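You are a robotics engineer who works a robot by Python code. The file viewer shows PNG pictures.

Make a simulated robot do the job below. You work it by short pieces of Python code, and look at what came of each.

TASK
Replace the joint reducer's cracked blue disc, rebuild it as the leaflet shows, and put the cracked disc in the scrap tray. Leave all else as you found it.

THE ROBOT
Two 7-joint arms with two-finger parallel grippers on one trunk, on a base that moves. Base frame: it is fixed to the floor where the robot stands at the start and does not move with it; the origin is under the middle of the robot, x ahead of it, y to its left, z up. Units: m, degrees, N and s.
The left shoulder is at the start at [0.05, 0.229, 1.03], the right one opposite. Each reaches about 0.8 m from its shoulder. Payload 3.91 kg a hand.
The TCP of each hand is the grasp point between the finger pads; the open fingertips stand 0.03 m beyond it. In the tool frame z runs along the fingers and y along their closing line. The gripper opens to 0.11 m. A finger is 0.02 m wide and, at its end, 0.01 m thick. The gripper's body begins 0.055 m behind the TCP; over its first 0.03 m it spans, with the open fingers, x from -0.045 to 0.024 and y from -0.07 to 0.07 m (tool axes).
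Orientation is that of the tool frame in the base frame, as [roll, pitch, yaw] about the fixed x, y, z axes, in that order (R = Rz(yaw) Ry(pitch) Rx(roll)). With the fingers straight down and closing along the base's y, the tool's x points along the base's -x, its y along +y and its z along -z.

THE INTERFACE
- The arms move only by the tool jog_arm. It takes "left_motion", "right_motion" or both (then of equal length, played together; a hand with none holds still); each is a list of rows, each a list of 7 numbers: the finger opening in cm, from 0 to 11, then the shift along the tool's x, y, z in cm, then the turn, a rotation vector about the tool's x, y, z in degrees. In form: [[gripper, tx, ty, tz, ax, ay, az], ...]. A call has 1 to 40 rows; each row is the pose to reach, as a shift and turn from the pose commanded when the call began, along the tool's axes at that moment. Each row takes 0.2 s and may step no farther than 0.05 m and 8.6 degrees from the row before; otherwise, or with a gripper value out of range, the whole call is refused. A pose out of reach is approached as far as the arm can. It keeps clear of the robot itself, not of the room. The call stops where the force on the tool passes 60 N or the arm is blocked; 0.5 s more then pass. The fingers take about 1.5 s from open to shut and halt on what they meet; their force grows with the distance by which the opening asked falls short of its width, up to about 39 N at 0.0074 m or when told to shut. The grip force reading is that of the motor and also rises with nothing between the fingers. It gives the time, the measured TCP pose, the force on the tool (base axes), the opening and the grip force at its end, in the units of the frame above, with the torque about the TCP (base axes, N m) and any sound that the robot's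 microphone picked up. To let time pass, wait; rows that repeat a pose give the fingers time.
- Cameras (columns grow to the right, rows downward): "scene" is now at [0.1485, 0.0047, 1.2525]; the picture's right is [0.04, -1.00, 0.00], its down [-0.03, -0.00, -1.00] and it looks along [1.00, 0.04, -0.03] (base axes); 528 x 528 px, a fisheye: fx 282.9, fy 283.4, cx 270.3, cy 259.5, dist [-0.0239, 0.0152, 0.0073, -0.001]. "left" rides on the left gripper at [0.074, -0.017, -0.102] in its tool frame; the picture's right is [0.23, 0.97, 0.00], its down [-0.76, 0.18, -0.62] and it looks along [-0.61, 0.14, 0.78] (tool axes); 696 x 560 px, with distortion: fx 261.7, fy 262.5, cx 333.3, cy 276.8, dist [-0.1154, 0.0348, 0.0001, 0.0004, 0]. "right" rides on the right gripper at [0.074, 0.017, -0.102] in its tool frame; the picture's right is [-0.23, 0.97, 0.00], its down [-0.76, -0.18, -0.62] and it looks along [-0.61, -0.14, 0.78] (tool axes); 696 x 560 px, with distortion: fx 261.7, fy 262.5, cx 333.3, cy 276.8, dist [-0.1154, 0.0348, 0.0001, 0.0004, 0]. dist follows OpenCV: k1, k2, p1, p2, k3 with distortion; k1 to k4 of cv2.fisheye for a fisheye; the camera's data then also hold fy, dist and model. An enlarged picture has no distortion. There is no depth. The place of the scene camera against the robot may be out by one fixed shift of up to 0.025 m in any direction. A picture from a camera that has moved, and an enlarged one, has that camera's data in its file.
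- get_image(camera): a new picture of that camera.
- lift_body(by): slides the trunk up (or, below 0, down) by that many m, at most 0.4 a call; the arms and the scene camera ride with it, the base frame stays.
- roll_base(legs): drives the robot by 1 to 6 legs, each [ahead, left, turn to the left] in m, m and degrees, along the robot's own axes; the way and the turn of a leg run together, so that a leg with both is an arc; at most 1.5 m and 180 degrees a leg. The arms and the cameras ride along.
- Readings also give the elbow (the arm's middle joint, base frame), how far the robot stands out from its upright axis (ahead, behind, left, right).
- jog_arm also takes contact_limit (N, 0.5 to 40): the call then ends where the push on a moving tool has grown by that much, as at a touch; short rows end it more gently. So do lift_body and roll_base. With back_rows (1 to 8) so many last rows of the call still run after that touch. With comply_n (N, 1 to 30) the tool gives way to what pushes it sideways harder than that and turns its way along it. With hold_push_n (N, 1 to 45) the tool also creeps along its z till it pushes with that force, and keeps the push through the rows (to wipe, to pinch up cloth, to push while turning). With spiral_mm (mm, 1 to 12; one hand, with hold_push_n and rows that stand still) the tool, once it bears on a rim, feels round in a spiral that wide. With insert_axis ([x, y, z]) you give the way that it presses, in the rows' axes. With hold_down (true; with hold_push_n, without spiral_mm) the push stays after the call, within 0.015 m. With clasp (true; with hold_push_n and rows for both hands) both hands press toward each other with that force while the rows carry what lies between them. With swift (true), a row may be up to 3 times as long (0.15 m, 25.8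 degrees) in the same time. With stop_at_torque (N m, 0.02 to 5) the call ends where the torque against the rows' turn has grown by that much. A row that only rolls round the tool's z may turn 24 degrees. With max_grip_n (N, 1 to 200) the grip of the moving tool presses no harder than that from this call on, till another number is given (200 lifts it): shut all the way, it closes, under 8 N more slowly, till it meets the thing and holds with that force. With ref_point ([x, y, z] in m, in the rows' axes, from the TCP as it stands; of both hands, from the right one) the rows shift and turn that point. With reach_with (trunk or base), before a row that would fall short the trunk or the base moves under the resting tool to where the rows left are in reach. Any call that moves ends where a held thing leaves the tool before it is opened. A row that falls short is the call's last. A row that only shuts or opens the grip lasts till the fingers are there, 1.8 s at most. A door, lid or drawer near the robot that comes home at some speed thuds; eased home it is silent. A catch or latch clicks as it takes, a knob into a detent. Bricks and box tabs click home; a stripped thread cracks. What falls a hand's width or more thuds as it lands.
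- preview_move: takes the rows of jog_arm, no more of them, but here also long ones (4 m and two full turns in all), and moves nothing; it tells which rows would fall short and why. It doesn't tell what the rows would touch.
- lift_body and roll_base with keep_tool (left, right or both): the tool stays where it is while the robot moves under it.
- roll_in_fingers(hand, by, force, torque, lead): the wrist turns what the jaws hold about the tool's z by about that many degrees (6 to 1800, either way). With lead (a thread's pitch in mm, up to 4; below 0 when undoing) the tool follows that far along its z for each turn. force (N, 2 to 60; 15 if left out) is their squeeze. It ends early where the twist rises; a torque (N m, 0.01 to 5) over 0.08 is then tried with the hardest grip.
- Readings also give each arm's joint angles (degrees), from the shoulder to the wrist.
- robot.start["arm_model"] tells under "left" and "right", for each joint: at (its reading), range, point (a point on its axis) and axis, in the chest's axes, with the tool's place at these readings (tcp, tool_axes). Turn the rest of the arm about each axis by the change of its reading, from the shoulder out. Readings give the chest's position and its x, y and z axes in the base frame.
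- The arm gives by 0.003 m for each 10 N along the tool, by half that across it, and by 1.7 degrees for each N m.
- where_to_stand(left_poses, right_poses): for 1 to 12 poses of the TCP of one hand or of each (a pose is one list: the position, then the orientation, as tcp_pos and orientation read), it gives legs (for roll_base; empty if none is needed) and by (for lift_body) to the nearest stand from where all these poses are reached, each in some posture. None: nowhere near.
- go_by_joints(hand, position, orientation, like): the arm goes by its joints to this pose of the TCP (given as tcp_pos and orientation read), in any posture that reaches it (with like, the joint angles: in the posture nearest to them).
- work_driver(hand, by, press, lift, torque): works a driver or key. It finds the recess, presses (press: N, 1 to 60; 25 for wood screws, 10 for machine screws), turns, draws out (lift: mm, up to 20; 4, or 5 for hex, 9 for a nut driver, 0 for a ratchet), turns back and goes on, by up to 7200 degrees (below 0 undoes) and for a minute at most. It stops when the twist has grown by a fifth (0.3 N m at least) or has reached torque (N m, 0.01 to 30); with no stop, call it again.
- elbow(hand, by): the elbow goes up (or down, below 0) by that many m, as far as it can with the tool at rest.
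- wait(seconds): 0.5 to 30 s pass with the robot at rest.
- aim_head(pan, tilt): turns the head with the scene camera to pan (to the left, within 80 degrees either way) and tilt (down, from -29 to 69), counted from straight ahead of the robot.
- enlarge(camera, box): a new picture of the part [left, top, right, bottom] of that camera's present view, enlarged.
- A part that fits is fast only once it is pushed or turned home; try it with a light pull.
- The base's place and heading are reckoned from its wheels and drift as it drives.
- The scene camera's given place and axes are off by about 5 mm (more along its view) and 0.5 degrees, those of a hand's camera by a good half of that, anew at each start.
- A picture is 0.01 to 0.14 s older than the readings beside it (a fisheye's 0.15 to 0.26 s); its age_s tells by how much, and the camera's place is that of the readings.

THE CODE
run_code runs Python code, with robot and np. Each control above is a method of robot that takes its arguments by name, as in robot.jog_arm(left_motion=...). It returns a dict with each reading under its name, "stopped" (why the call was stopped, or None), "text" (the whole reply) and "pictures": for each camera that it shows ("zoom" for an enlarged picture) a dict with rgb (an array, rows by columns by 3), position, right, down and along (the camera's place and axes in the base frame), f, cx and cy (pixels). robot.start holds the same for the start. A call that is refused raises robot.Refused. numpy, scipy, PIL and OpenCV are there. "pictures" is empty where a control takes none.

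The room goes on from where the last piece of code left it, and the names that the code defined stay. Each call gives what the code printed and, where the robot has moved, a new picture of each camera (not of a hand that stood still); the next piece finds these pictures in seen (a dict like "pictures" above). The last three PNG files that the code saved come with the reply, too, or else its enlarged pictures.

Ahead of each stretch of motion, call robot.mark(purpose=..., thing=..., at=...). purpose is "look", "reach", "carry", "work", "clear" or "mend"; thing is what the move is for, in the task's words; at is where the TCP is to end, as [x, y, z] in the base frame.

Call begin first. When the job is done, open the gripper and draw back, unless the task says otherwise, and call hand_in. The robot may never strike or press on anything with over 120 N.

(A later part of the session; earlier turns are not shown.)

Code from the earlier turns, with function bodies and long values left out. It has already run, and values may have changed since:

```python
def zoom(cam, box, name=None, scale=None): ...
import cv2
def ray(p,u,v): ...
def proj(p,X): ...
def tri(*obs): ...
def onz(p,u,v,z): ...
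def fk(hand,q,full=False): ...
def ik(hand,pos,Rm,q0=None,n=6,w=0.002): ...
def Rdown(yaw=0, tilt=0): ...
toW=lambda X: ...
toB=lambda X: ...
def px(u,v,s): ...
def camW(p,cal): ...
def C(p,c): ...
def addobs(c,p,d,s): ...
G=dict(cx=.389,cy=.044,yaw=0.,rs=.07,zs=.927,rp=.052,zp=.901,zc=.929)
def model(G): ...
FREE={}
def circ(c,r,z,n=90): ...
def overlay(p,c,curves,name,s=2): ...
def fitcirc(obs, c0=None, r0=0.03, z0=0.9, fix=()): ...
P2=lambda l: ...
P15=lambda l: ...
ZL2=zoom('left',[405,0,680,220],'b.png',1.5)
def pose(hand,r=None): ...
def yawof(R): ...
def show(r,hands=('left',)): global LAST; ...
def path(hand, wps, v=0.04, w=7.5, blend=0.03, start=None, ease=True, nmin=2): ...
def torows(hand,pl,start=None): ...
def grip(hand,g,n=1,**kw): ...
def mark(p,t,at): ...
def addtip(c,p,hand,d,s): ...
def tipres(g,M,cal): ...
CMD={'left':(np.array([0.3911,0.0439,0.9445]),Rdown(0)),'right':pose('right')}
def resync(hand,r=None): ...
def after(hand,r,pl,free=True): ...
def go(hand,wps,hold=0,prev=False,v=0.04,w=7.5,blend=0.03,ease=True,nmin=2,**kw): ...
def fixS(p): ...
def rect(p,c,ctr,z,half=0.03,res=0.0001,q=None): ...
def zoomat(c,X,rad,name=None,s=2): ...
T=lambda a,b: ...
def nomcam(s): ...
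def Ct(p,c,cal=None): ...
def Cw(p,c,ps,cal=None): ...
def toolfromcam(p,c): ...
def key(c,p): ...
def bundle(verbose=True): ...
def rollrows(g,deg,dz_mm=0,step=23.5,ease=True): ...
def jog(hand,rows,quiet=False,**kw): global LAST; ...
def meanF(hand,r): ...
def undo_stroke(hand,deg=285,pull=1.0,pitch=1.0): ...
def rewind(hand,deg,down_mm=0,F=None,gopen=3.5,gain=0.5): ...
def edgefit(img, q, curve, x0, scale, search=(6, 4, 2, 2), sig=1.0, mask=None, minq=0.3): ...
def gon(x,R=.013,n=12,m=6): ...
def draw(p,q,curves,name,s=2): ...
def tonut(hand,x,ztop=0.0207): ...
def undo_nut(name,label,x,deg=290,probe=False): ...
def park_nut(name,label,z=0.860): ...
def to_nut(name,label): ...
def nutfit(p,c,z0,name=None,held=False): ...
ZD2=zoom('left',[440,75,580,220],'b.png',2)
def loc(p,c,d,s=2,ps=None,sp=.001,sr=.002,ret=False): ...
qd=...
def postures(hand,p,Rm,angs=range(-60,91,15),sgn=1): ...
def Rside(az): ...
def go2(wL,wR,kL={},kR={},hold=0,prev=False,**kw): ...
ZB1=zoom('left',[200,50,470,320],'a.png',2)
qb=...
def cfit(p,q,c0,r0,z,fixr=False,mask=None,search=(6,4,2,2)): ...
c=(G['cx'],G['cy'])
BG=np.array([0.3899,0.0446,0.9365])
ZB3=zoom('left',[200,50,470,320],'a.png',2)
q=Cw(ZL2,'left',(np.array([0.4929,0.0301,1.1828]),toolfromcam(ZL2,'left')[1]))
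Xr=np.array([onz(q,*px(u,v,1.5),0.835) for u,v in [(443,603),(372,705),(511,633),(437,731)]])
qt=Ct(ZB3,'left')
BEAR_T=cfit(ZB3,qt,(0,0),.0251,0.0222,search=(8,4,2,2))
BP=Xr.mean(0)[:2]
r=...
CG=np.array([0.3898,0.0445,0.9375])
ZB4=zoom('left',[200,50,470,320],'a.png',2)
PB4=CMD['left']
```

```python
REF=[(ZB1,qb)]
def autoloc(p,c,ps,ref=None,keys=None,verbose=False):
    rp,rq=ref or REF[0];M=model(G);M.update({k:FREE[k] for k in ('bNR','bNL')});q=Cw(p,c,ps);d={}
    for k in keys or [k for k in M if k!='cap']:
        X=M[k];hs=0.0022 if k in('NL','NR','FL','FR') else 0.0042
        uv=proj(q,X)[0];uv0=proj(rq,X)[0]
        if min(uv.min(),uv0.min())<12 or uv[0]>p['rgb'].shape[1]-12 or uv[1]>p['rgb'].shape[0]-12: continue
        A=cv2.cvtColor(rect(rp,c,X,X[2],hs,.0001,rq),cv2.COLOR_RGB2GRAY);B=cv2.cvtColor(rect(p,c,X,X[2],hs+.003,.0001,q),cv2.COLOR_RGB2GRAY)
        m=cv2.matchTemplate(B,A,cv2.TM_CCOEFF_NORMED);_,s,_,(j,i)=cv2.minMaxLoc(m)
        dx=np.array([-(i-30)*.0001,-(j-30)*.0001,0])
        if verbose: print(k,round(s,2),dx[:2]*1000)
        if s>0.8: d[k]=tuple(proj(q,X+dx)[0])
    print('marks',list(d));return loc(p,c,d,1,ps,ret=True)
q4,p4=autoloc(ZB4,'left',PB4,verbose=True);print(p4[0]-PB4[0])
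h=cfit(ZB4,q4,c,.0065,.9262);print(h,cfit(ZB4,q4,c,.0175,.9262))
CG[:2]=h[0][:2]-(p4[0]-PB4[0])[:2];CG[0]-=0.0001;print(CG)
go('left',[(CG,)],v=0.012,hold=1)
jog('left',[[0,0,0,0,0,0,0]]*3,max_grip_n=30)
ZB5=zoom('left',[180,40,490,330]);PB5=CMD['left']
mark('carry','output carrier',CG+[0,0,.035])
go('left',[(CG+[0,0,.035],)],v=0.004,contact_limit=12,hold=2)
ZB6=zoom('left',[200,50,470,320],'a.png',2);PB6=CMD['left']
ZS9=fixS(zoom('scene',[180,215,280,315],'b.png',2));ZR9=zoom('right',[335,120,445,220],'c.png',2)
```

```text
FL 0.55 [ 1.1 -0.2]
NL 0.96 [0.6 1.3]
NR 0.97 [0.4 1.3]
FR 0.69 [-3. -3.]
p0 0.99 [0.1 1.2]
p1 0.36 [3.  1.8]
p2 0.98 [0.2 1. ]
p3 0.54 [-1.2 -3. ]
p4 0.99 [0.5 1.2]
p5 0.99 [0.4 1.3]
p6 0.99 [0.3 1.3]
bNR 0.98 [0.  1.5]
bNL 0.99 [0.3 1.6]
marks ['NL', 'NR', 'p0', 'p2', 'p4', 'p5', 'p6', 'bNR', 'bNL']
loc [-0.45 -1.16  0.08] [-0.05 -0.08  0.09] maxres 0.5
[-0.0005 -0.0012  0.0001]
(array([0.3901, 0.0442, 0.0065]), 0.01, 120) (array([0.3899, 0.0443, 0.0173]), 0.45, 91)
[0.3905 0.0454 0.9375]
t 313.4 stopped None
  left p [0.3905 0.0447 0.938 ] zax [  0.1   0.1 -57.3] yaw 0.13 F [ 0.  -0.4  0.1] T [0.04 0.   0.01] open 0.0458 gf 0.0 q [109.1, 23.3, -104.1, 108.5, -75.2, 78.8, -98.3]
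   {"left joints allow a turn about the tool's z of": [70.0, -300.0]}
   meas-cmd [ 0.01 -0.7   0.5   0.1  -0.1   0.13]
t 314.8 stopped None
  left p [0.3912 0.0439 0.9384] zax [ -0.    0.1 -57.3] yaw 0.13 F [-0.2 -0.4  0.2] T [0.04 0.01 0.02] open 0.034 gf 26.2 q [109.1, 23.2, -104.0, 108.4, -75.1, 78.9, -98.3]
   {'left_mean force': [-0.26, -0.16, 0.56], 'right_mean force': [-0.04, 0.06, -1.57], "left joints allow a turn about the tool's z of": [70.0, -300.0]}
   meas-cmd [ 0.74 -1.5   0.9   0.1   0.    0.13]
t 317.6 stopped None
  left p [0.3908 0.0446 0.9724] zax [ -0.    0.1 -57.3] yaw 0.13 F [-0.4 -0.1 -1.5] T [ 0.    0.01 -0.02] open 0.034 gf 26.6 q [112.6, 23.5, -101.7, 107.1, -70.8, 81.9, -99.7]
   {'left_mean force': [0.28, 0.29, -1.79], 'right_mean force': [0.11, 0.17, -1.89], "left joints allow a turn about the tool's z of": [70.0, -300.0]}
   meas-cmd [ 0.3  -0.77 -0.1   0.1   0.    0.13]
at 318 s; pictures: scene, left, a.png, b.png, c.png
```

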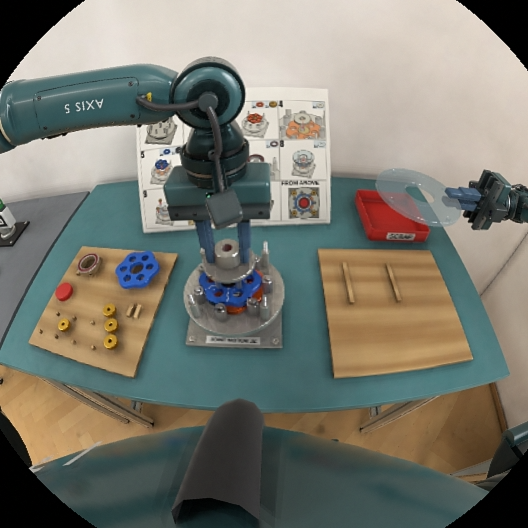

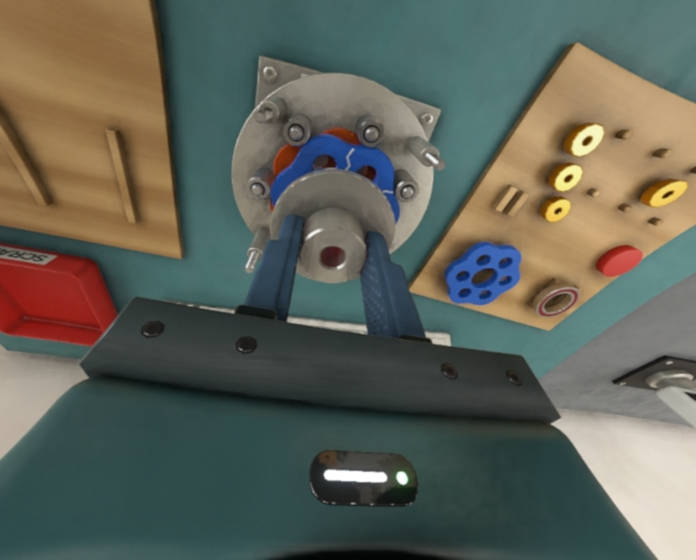

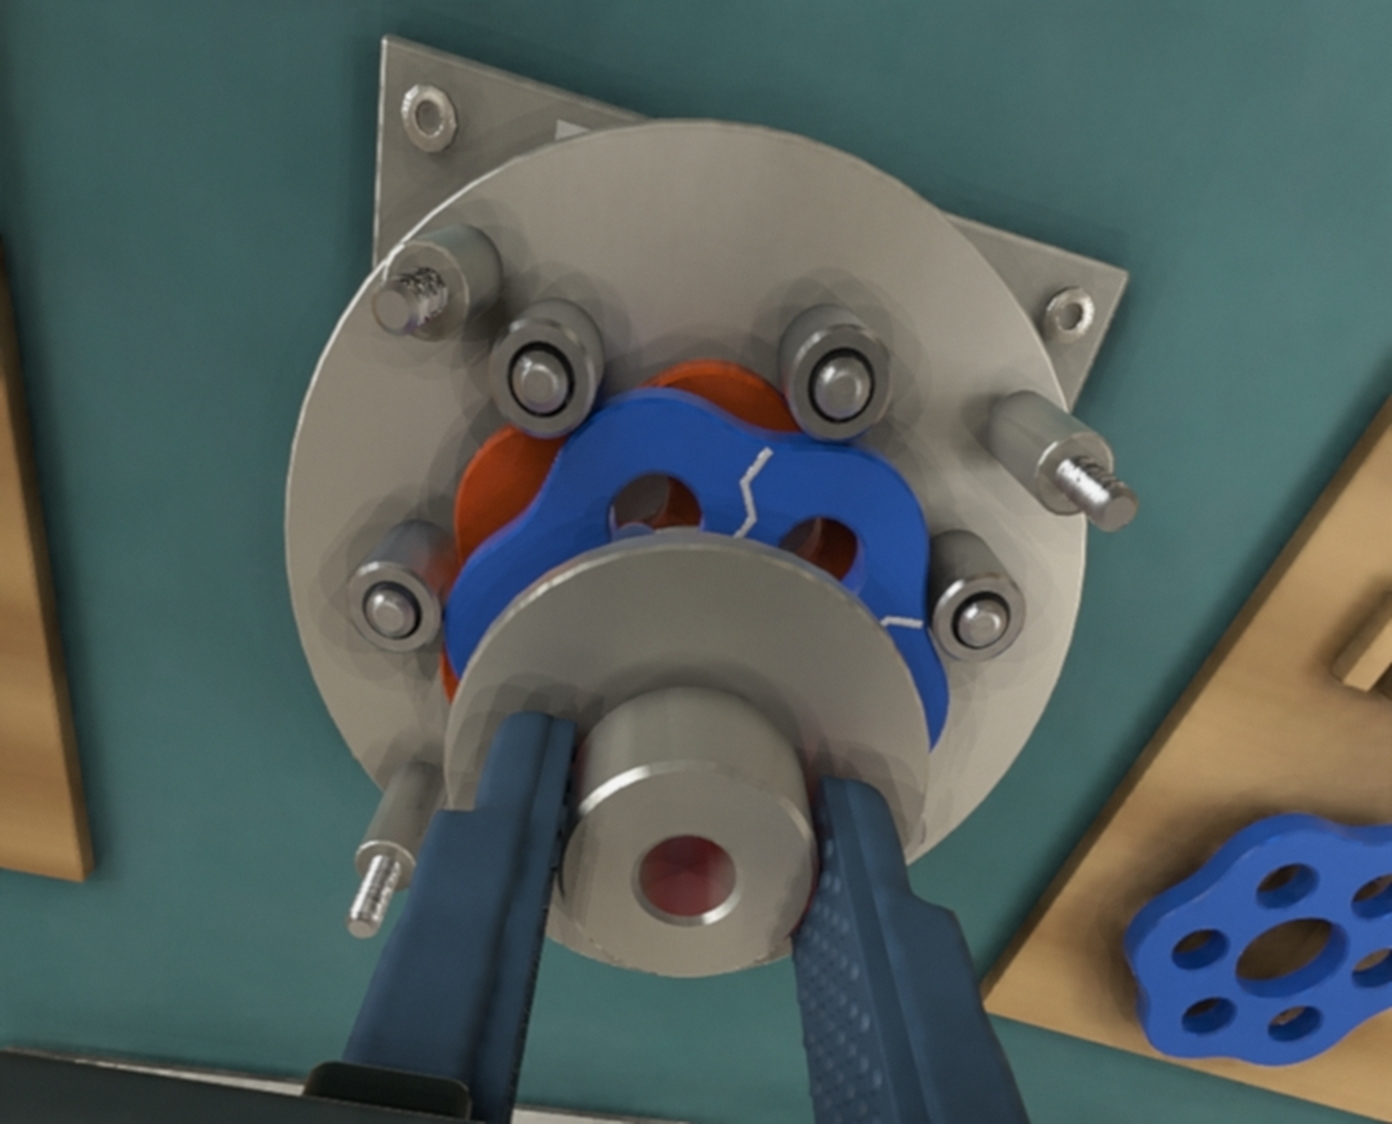

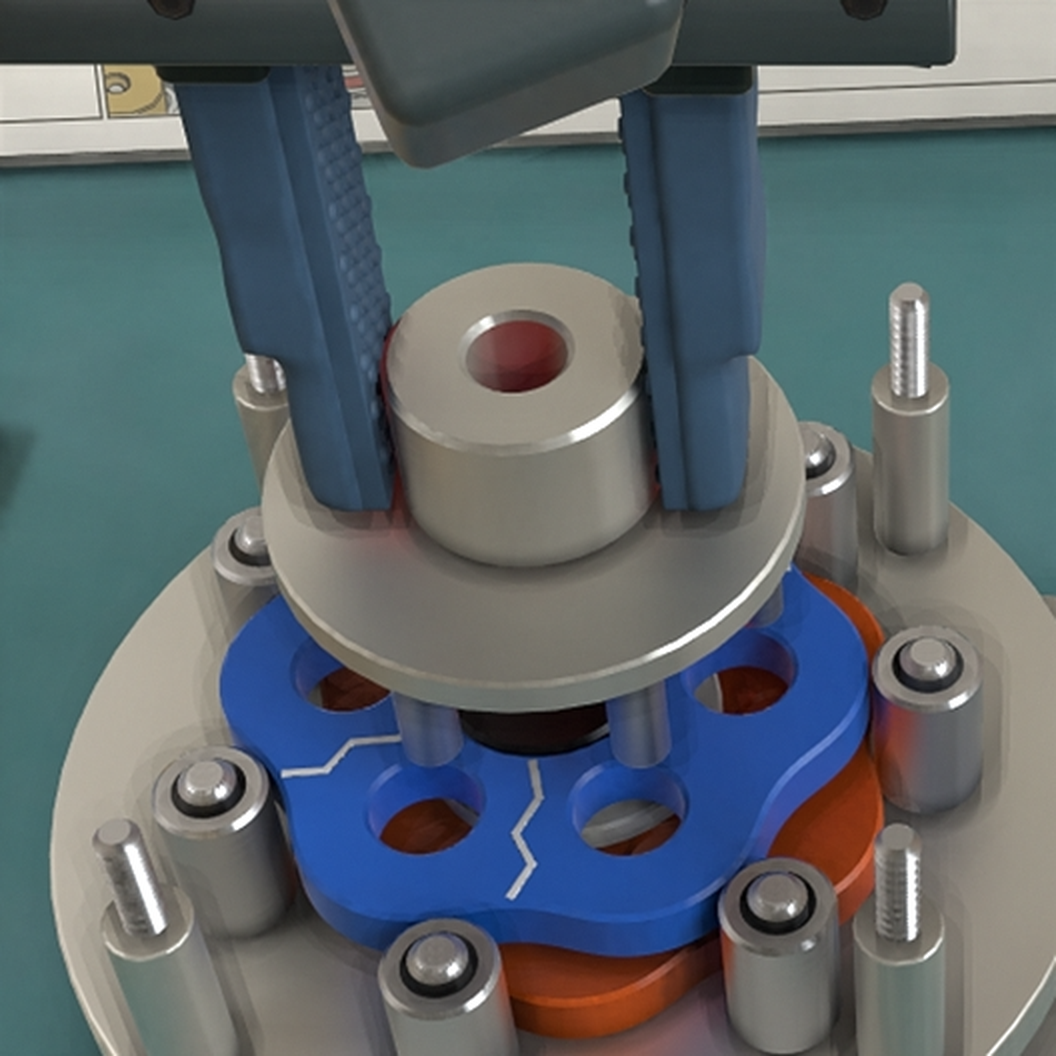

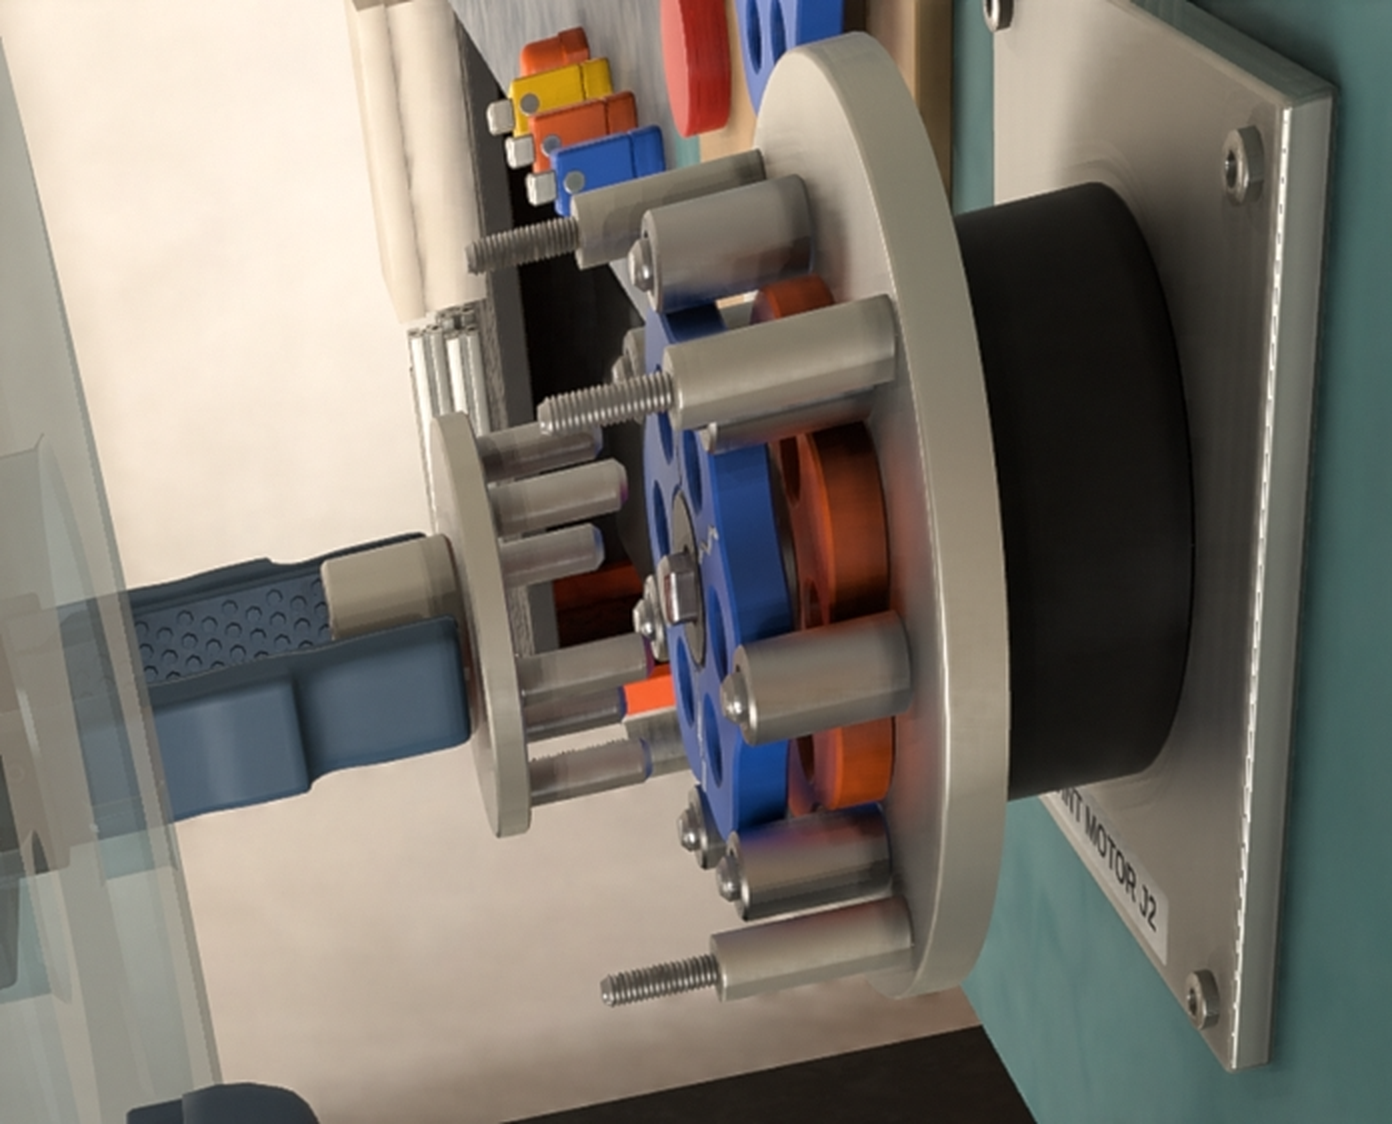

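```python
PRH=CMD['right']
qr9,pr9=loc(ZR9,'right',dict(FL=(468,259),FR=(539,418),NR=(602,989),NL=(529,772),p0=(724,706),p6=(718,884),p2=(629,268),bNR=(1197,1000),bFR=(1235,165)),ps=PRH,ret=True)
q6,p6=autoloc(ZB6,'left',PB6);q5,p5=autoloc(ZB5,'left',PB5);print('true grip',p5[0],'up',p6[0],PB6[0])
qs9=loc(ZS9,'scene',dict(FR=(909,290),NR=(897,836),NL=(117,832),p0=(932,656),p6=(778,894),p5=(436,960),p4=(208,777)))
print('pin tip',tri((qr9,*px(652,758,2)),(qs9,*px(640,748,2))))
cc=p6[0][:2]
def pins(cc,z,ph,r=.028): return np.array([[cc[0]+r*np.cos(ph+i*np.pi/3),cc[1]+r*np.sin(ph+i*np.pi/3),z] for i in range(6)])
for zt in (.909,.911,.913): print(zt,proj(qr9,pins(cc,zt,np.radians(30)))*2)
```

```text
loc [-0.31  0.54 -0.25] [ 0.01 -0.01 -0.03] maxres 4.4
marks ['NL', 'NR', 'p0', 'p4', 'p5', 'p6', 'bNR', 'bNL']
loc [ 0.59 -0.59 -0.15] [-0.04 -0.08  0.07] maxres 0.6
marks ['NL', 'NR', 'FR', 'p0', 'p2', 'p4', 'p5', 'p6', 'bNR', 'bNL']
loc [-0.04 -0.84  0.15] [ 0.01 -0.05  0.05] maxres 6.6
true grip [0.3905 0.0446 0.9377] up [0.3911 0.0448 0.9723] [0.3905 0.0454 0.9725]
loc [-0.04  0.13  0.84] [-0.07 -0.01  0.02] maxres 1.8
pin tip (array([0.3656, 0.031 , 0.911 ]), [0.0005, 0.0005])
0.909 [[609.7772 420.2793]
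 [610.825  534.4976]
 [635.1373 690.0074]
 [660.5484 747.1769]
 [662.2851 640.958 ]
 [635.7328 468.7449]]
0.911 [[598.3842 423.0196]
 [600.023  537.0312]
 [624.4251 692.4297]
 [649.3533 749.6717]
 [650.454  643.6599]
 [623.7921 471.5828]]
0.913 [[587.0047 425.7566]
 [589.2331 539.5618]
 [613.7247 694.8493]
 [638.1712 752.1636]
 [638.6374 646.3583]
 [611.8662 474.4172]]
at 318 s; pictures: none, as the robot has not moved
```

```python
KP=np.array([0.403,0.333])
mark('carry','output carrier',[*KP,0.888])
go('left',[([CG[0],CG[1],1.025],),([*KP,1.0],),([*KP,0.895],)],blend=0.05)
r=go('left',[([*KP,0.8875],)],v=0.003,hold=2)
if meanF('left',r)[2]<-0.6: r=go('left',[([*KP,0.886],)],v=0.003,hold=2)
KPZ=CMD['left'][0][2]
ZS10=fixS(zoom('scene',[185,240,280,335],'a.png',2))
zoom('scene',[55,240,145,330],'b.png',2)
```

```text
t 320.6 stopped None
  left p [0.4033 0.3324 0.894 ] zax [ -0.    0.1 -57.3] yaw 0.13 F [-1.1  0.5 -1.2] T [-0.01  0.   -0.01] open 0.034 gf 26.9 q [105.6, 70.7, -109.5, 113.5, -87.1, 83.7, -138.2]
   {"left joints allow a turn about the tool's z of": [30.0, -310.0]}
   meas-cmd [ 0.34 -0.6  -1.    0.1   0.    0.13]
t 322.1 stopped None
  left p [0.4029 0.3327 0.8885] zax [  0.1   0.1 -57.3] yaw 0.03 F [1.8 0.5 2.4] T [ 0.02 -0.    0.01] open 0.034 gf 26.4 q [105.0, 70.7, -109.6, 113.4, -87.7, 83.0, -138.1]
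   {'left_mean force': [0.9, 0.38, 2.42], 'right_mean force': [-0.08, -0.14, -1.72], "left joints allow a turn about the tool's z of": [30.0, -310.0]}
   meas-cmd [-0.09 -0.28  1.    0.1  -0.1   0.03]
at 322 s; pictures: scene, left, a.png, b.png
```

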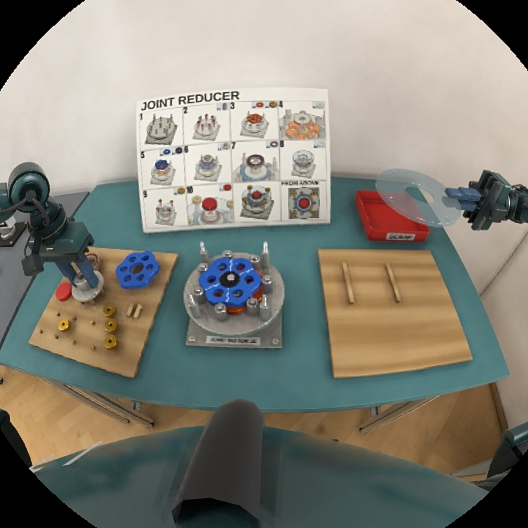

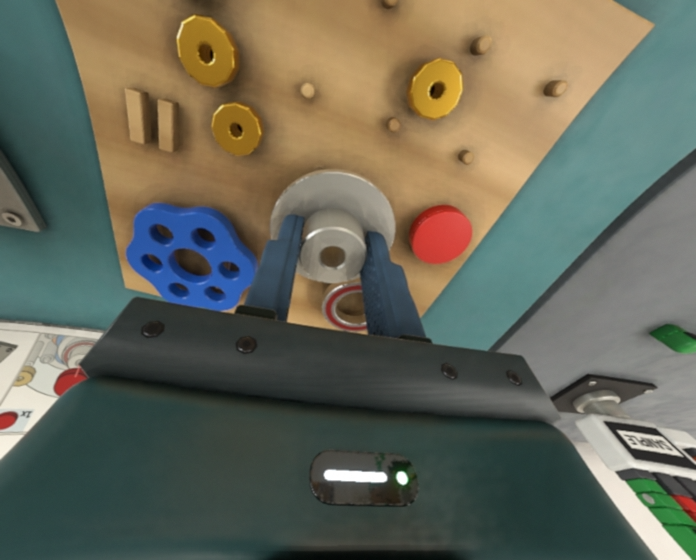

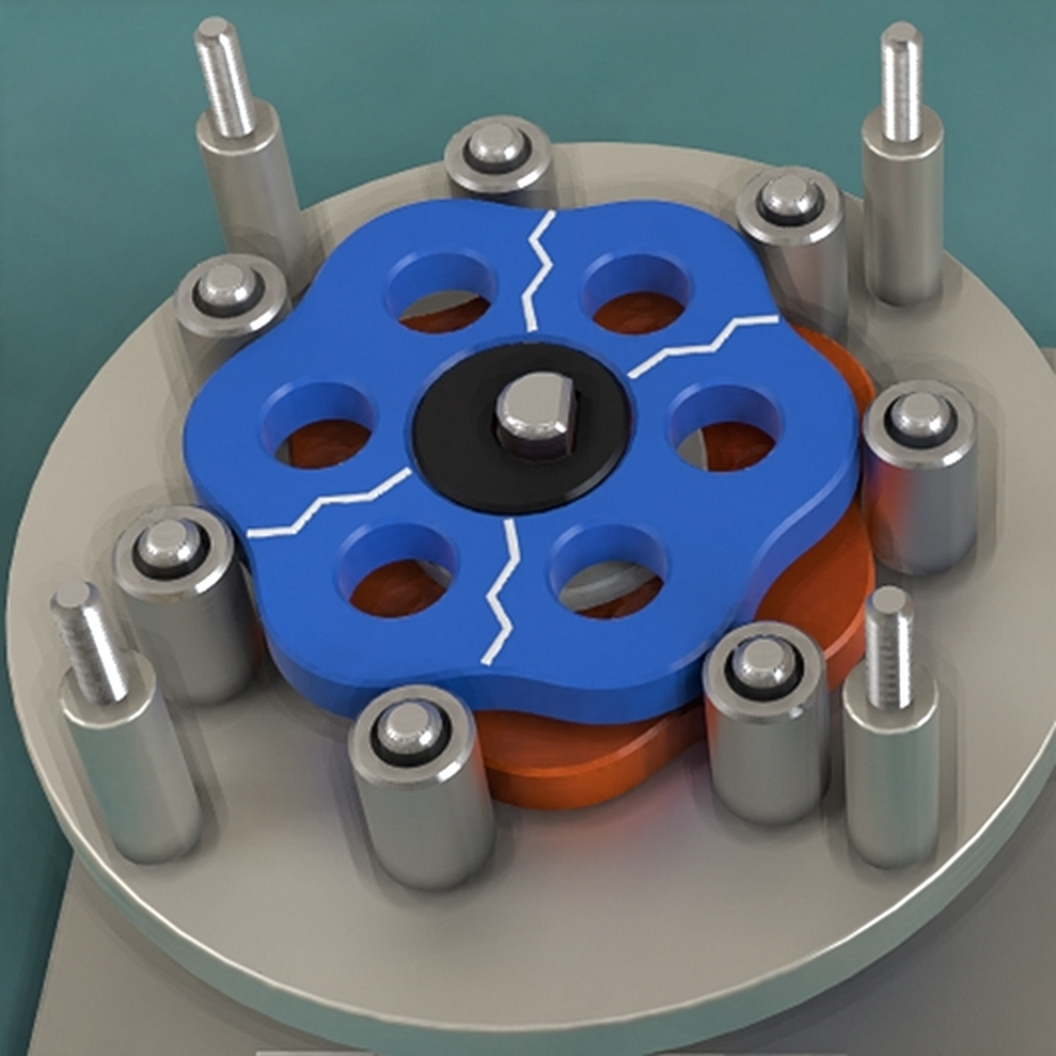

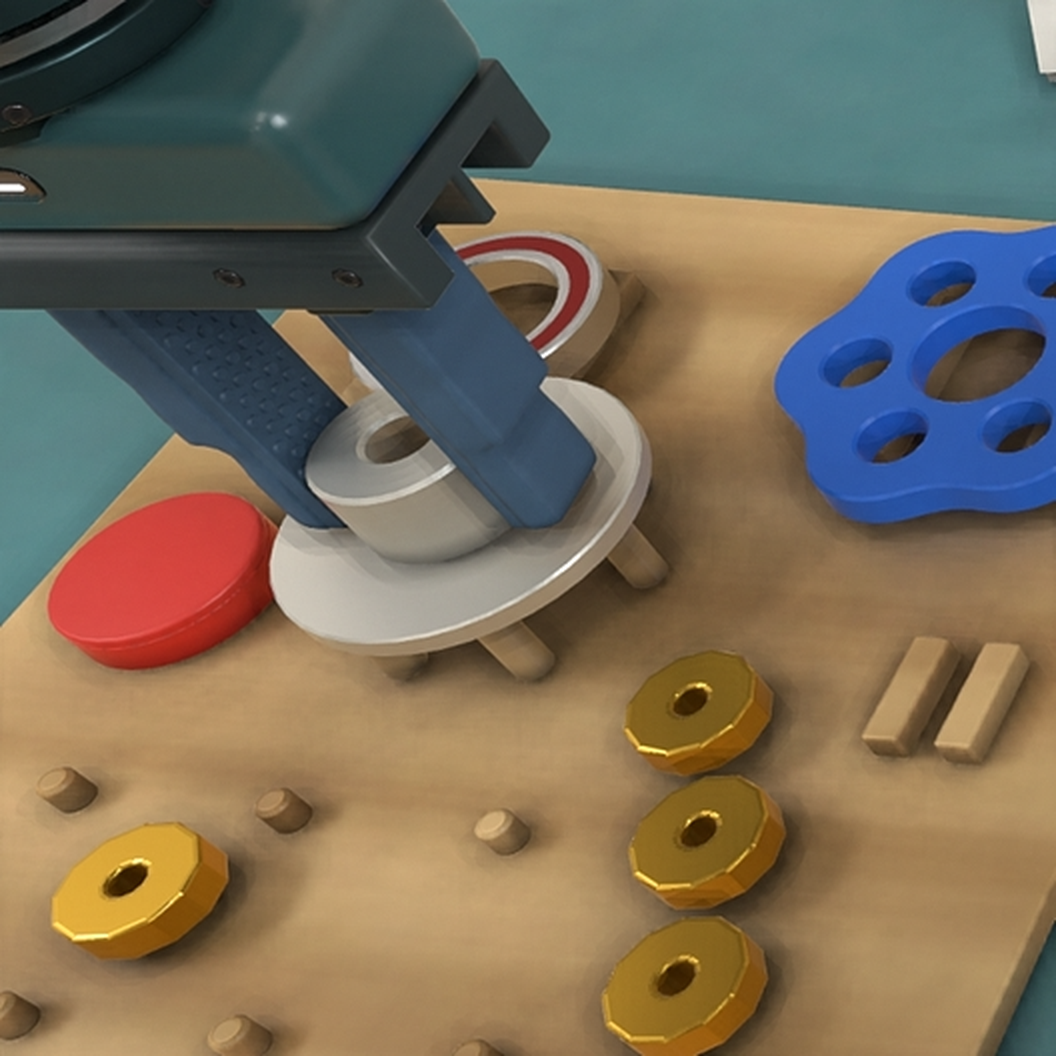

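```python
qs10=loc(ZS10,'scene',dict(FL=(214,26),FR=(902,30),NR=(889,599),NL=(73,595),p0=(921,406),p1=(792,189),p2=(496,138),p3=(230,277),p4=(168,536),p5=(409,718),p6=(765,657)))
def prof(e,rr,R=.052,N=7,n=360):
    t=np.linspace(0,2*np.pi,n,endpoint=False)
    P=np.stack([R*np.cos(t)+e*np.cos(N*t),R*np.sin(t)+e*np.sin(N*t)],1)
    T=np.stack([-R*np.sin(t)-e*N*np.sin(N*t),R*np.cos(t)+e*N*np.cos(N*t)],1);T/=np.linalg.norm(T,axis=1)[:,None]
    return P-rr*np.stack([T[:,1],-T[:,0]],1)     # lobe along +x
def place(P,x,z):
    c_,s_=np.cos(x[2]),np.sin(x[2]);return np.c_[P@np.array([[c_,s_],[-s_,c_]])+x[:2],np.full(len(P),z)]
def farside(q,ctr): 
    v=np.array(ctr[:2])-q['position'][:2];v/=np.linalg.norm(v);return lambda X:((X[:,:2]-ctr[:2])@v)>0.005
d0=FREE['d0'];ph=np.arctan2(*(FREE['d3']-FREE['d6'])[1::-1]);print(d0,np.degrees(ph))
r1=edgefit(ZD2['rgb'],qd,lambda x:place(prof(x[3],x[4]),x,d0[2]-.0005),[d0[0],d0[1],ph,.0025,.0085],[.001,.001,.02,.001,.001],mask=farside(qd,d0));print(r1)
r1=edgefit(ZD2['rgb'],qd,lambda x:place(prof(x[0],x[1]),np.array([d0[0],d0[1],ph]),d0[2]-.0005),[.0025,.0085],[.001,.001],mask=farside(qd,d0));print(r1)
E_,RR_=r1[0];PR=prof(E_,RR_);print('radii',np.linalg.norm(PR,axis=1).min(),np.linalg.norm(PR,axis=1).max())
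ZDISC=0.8987
hs=[(442,292),(638,292),(725,427),(608,571),(398,570),(319,425)]
X=np.array([onz(qs10,*px(*h,2),ZDISC) for h in hs]);oc=X.mean(0);an=np.degrees(np.arctan2(X[:,1]-oc[1],X[:,0]-oc[0]));print(oc,an,np.linalg.norm(X-oc,axis=1))
OLD=np.array([oc[0],oc[1],np.radians(((an+60)%60).mean())]);print(OLD[:2]-c,np.degrees(OLD[2]))
M=model(G)
draw(ZS10,qs10,[place(PR,OLD,ZDISC-.0005)]+[np.concatenate([circ(M['p%d'%i],.008,.8985,30) for i in range(7)])],'a.png')
draw(ZD2,qd,[place(PR,np.array([d0[0],d0[1],ph]),d0[2]-.0005)],'b.png')
```

```text
loc [ 0.   -0.02  0.73] [-0.11 -0.01 -0.02] maxres 2.6
[0.4553 0.2409 0.8451] 96.37810369544013
(array([0.4556, 0.24  , 1.6811, 0.0029, 0.0086]), 0.24, 165)
(array([0.0029, 0.0094]), 0.33, 102)
radii 0.03963834262323857 0.04549243882460642
[0.3888 0.0473 0.8987] [  29.4869  -30.3428  -90.4016 -150.8022  149.8192   89.7637] [0.028  0.0283 0.028  0.028  0.0281 0.028 ]
[-0.0004  0.003 ] 29.58721426814512
at 322 s; pictures: a.png, b.png
```

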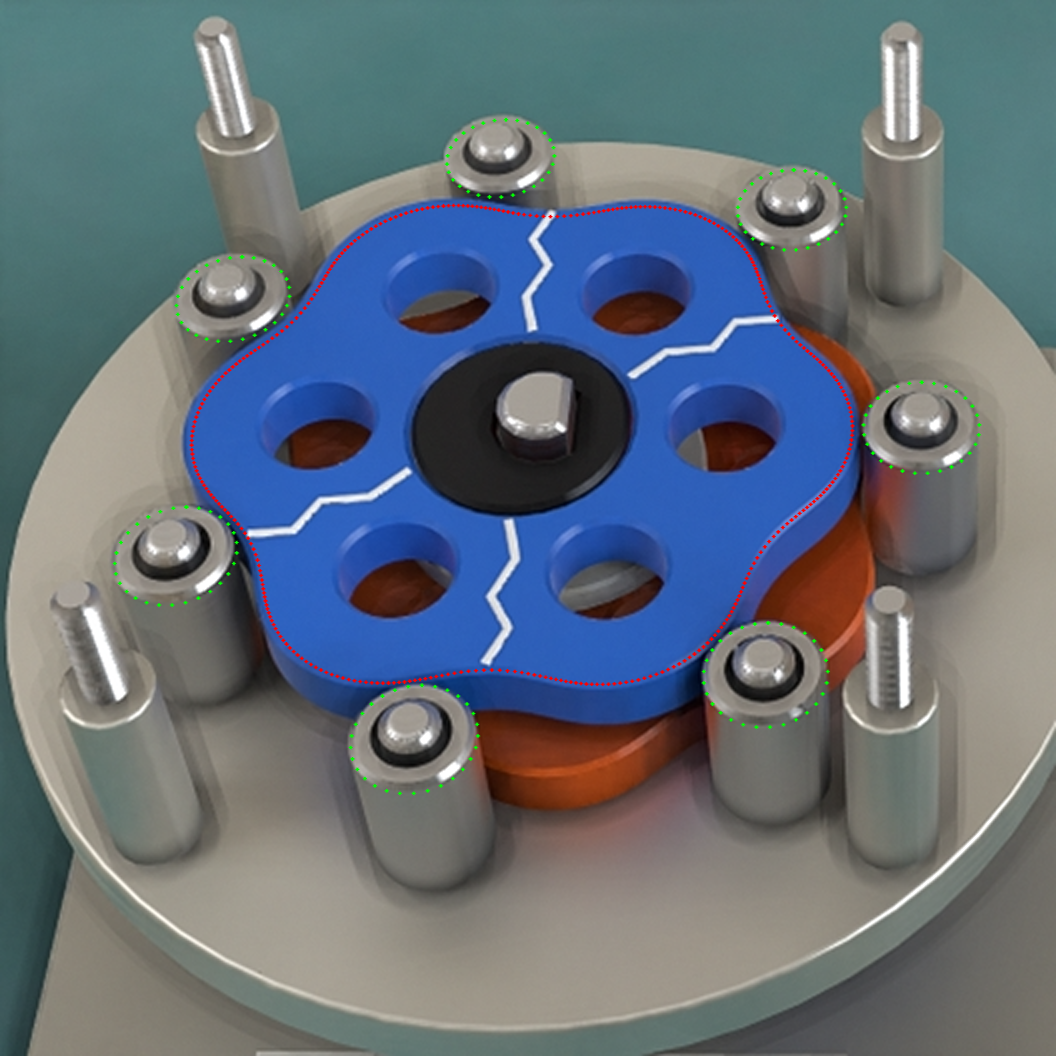

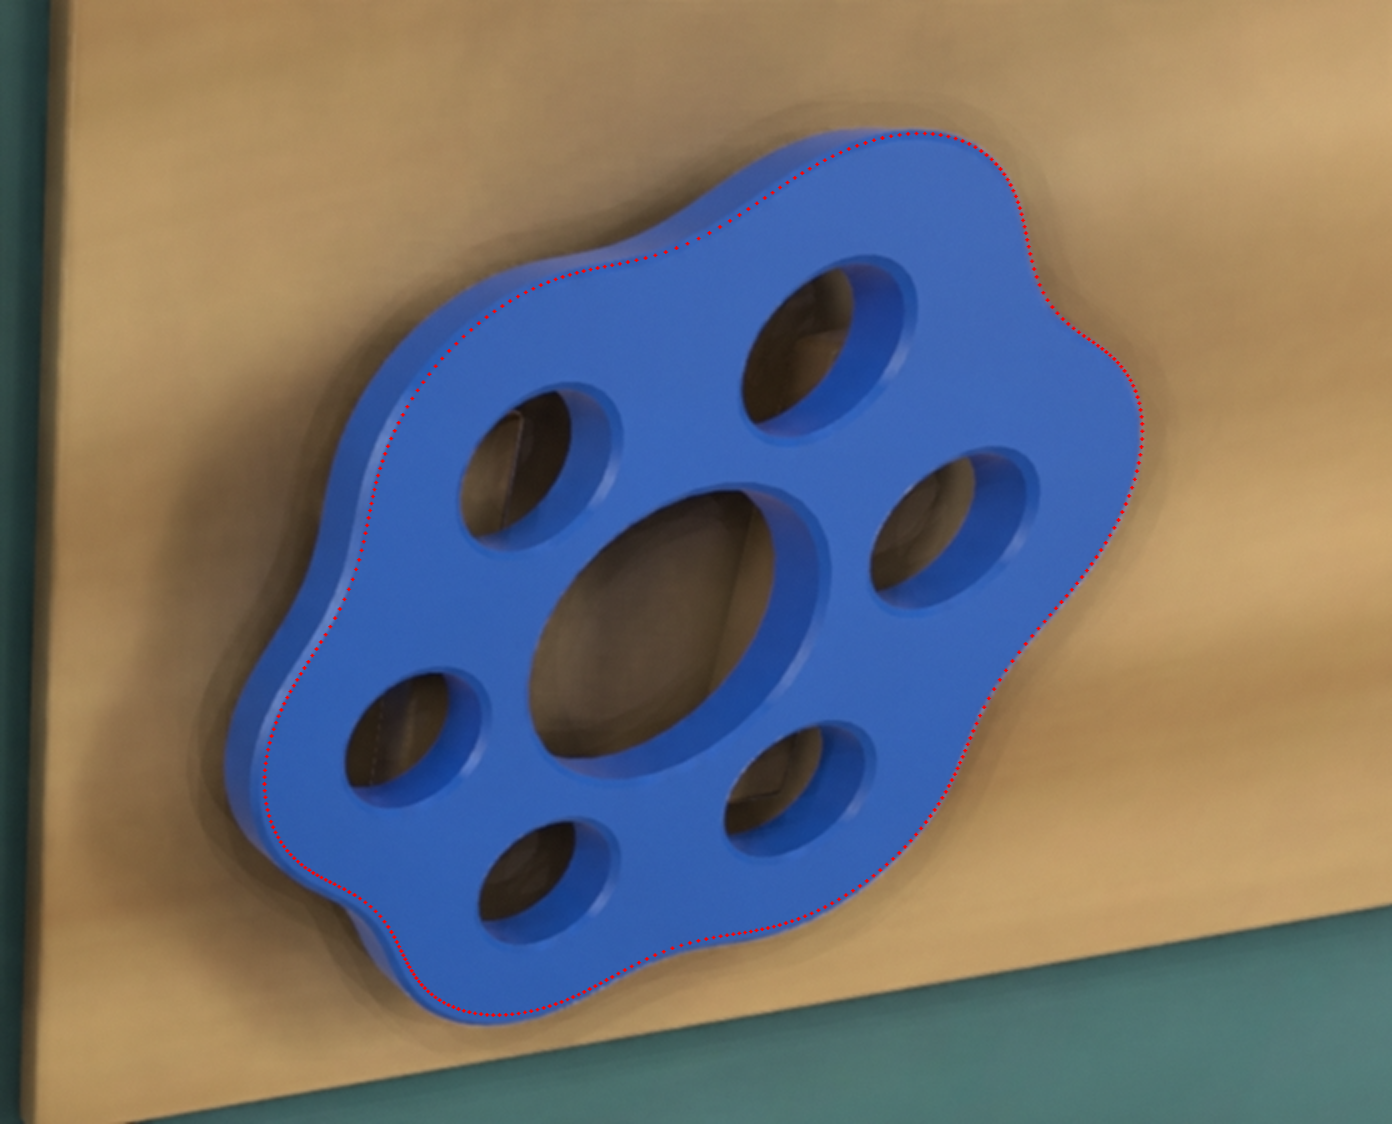

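```python
PR=prof(.003,.0086,n=1440);OLD=np.array([G['cx']-.0003,G['cy']+.003,np.radians(89.55)])
Pw=place(PR,OLD,0)[:,:2];Tn=np.roll(Pw,-1,0)-np.roll(Pw,1,0);Nn=np.c_[Tn[:,1],-Tn[:,0]];Nn/=np.linalg.norm(Nn,axis=1)[:,None]
obst=[(M['p%d'%i][:2],.008) for i in range(7)]+[(M[k][:2],.005) for k in ('NL','NR','FL','FR')]
def evalg(th,s,gap=.003):
    a=np.array([np.cos(np.radians(th)),np.sin(np.radians(th))]);b=np.array([-a[1],a[0]])
    U=(Pw-OLD[:2])@a;Vv=(Pw-OLD[:2])@b;m=np.abs(Vv-s)<=.01;idx=np.where(m)[0]
    i1=idx[U[m].argmax()];i2=idx[U[m].argmin()];cl=[]
    for sg,i in ((1,i1),(-1,i2)):
        lo,hi=sorted([U[i],U[i]+sg*(gap+.011)])
        cl.append(min(np.hypot(max(lo-(o-OLD[:2])@a,0,(o-OLD[:2])@a-hi),max(abs((o-OLD[:2])@b-s)-.01,0))-r for o,r in obst))
    ln=(Pw[i1]-Pw[i2]);ln/=np.linalg.norm(ln)
    an=[np.degrees(np.arccos(min(1,abs(Nn[i]@ln)))) for i in (i1,i2)]
    return dict(th=th,s=round(s*1000,1),clear=round(min(cl)*1000,1),w=round((U[i1]-U[i2])*1000,1),mid=round((U[i1]+U[i2])*500,2),v=(round(Vv[i1]*1000,1),round(Vv[i2]*1000,1)),ang=np.round(an,0).tolist())
Rr_=[evalg(th,s) for th in range(0,180,2) for s in np.arange(-.016,.0161,.001)]
for lim in (5,12,20,30):
    print('max angle',lim)
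    for g in sorted([g for g in Rr_ if max(g['ang'])<=lim],key=lambda g:-g['clear'])[:6]: print('  ',{k:(float(v) if isinstance(v,np.floating) else v) for k,v in g.items()})
```

```text
max angle 5
   {'th': 0, 's': -14.0, 'clear': 3.3, 'w': 85.2, 'mid': -0.11, 'v': (np.float64(-14.3), np.float64(-13.8)), 'ang': [0.0, 0.0]}
   {'th': 0, 's': -13.0, 'clear': 3.2, 'w': 85.2, 'mid': -0.11, 'v': (np.float64(-14.3), np.float64(-13.8)), 'ang': [0.0, 0.0]}
   {'th': 52, 's': -13.0, 'clear': 2.8, 'w': 84.8, 'mid': 1.84, 'v': (np.float64(-10.7), np.float64(-16.9)), 'ang': [4.0, 4.0]}
   {'th': 178, 's': 14.0, 'clear': 2.4, 'w': 85.2, 'mid': -0.38, 'v': (np.float64(14.7), np.float64(13.4)), 'ang': [1.0, 1.0]}
   {'th': 0, 's': -15.0, 'clear': 2.3, 'w': 85.2, 'mid': -0.11, 'v': (np.float64(-14.3), np.float64(-13.8)), 'ang': [0.0, 0.0]}
   {'th': 0, 's': -12.0, 'clear': 2.2, 'w': 85.2, 'mid': -0.11, 'v': (np.float64(-14.3), np.float64(-13.8)), 'ang': [0.0, 0.0]}
max angle 12
   {'th': 0, 's': -14.0, 'clear': 3.3, 'w': 85.2, 'mid': -0.11, 'v': (np.float64(-14.3), np.float64(-13.8)), 'ang': [0.0, 0.0]}
   {'th': 0, 's': -13.0, 'clear': 3.2, 'w': 85.2, 'mid': -0.11, 'v': (np.float64(-14.3), np.float64(-13.8)), 'ang': [0.0, 0.0]}
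   {'th': 52, 's': -13.0, 'clear': 2.8, 'w': 84.8, 'mid': 1.84, 'v': (np.float64(-10.7), np.float64(-16.9)), 'ang': [4.0, 4.0]}
   {'th': 178, 's': 14.0, 'clear': 2.4, 'w': 85.2, 'mid': -0.38, 'v': (np.float64(14.7), np.float64(13.4)), 'ang': [1.0, 1.0]}
   {'th': 0, 's': -15.0, 'clear': 2.3, 'w': 85.2, 'mid': -0.11, 'v': (np.float64(-14.3), np.float64(-13.8)), 'ang': [0.0, 0.0]}
   {'th': 0, 's': -12.0, 'clear': 2.2, 'w': 85.2, 'mid': -0.11, 'v': (np.float64(-14.3), np.float64(-13.8)), 'ang': [0.0, 0.0]}
max angle 20
   {'th': 0, 's': -14.0, 'clear': 3.3, 'w': 85.2, 'mid': -0.11, 'v': (np.float64(-14.3), np.float64(-13.8)), 'ang': [0.0, 0.0]}
   {'th': 0, 's': -13.0, 'clear': 3.2, 'w': 85.2, 'mid': -0.11, 'v': (np.float64(-14.3), np.float64(-13.8)), 'ang': [0.0, 0.0]}
   {'th': 52, 's': -13.0, 'clear': 2.8, 'w': 84.8, 'mid': 1.84, 'v': (np.float64(-10.7), np.float64(-16.9)), 'ang': [4.0, 4.0]}
   {'th': 178, 's': 14.0, 'clear': 2.4, 'w': 85.2, 'mid': -0.38, 'v': (np.float64(14.7), np.float64(13.4)), 'ang': [1.0, 1.0]}
   {'th': 0, 's': -15.0, 'clear': 2.3, 'w': 85.2, 'mid': -0.11, 'v': (np.float64(-14.3), np.float64(-13.8)), 'ang': [0.0, 0.0]}
   {'th': 50, 's': -15.0, 'clear': 2.3, 'w': 84.8, 'mid': 2.21, 'v': (np.float64(-9.8), np.float64(-5.0)), 'ang': [3.0, 18.0]}
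max angle 30
   {'th': 78, 's': 11.0, 'clear': 3.6, 'w': 90.4, 'mid': 0.65, 'v': (np.float64(5.7), np.float64(1.1)), 'ang': [3.0, 24.0]}
   {'th': 102, 's': -10.0, 'clear': 3.6, 'w': 90.4, 'mid': 0.53, 'v': (np.float64(-6.2), np.float64(-0.1)), 'ang': [4.0, 23.0]}
   {'th': 102, 's': -11.0, 'clear': 3.4, 'w': 90.0, 'mid': 0.73, 'v': (np.float64(-6.2), np.float64(-1.1)), 'ang': [3.0, 26.0]}
   {'th': 0, 's': -14.0, 'clear': 3.3, 'w': 85.2, 'mid': -0.11, 'v': (np.float64(-14.3), np.float64(-13.8)), 'ang': [0.0, 0.0]}
   {'th': 78, 's': 10.0, 'clear': 3.3, 'w': 90.7, 'mid': 0.46, 'v': (np.float64(5.7), np.float64(0.1)), 'ang': [3.0, 22.0]}
   {'th': 0, 's': -13.0, 'clear': 3.2, 'w': 85.2, 'mid': -0.11, 'v': (np.float64(-14.3), np.float64(-13.8)), 'ang': [0.0, 0.0]}
at 322 s; pictures: none, as the robot has not moved
```

```python
mark('clear','output carrier',[*KP,0.94])
jog('left',[[4.6,0,0,0,0,0,0]],quiet=True)
YD=89.55;RD=Rdown(YD)
DOFF=np.array([-0.0137,0,0])   # disc centre in the tool frame
DG=np.array([*(OLD[:2]-(RD@DOFF)[:2]),0.9185]);print(DG)
bias=np.array([0,0.0007,0])
mark('reach','cracked blue disc',DG)
go('left',[([*KP,0.96],Rdown(3)),([0.395,0.25,0.995],Rdown(35),9.2),([DG[0],DG[1]+0.02,0.995],RD),([*(DG+bias)[:2],0.962],)],blend=0.04,hold=1)
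ZE1=zoom('left',[190,40,490,330],'a.png',2);PE1=CMD['left']
```

```text
[0.3888 0.0336 0.9185]
t 327.3 stopped None
  left p [0.3892 0.0334 0.9615] zax [  0.3   -0.   -57.29] yaw 89.53 F [0.4 0.  0.1] T [-0.02 -0.04 -0.01] open 0.0916 gf 0.0 q [114.3, 20.9, -105.3, 106.8, -69.9, 78.0, -9.7]
   {"left joints allow a turn about the tool's z of": [160.0, -220.0]}
   meas-cmd [ 0.45 -0.96 -0.5  -0.   -0.3  -0.02]
at 327 s; pictures: scene, left, a.png
```

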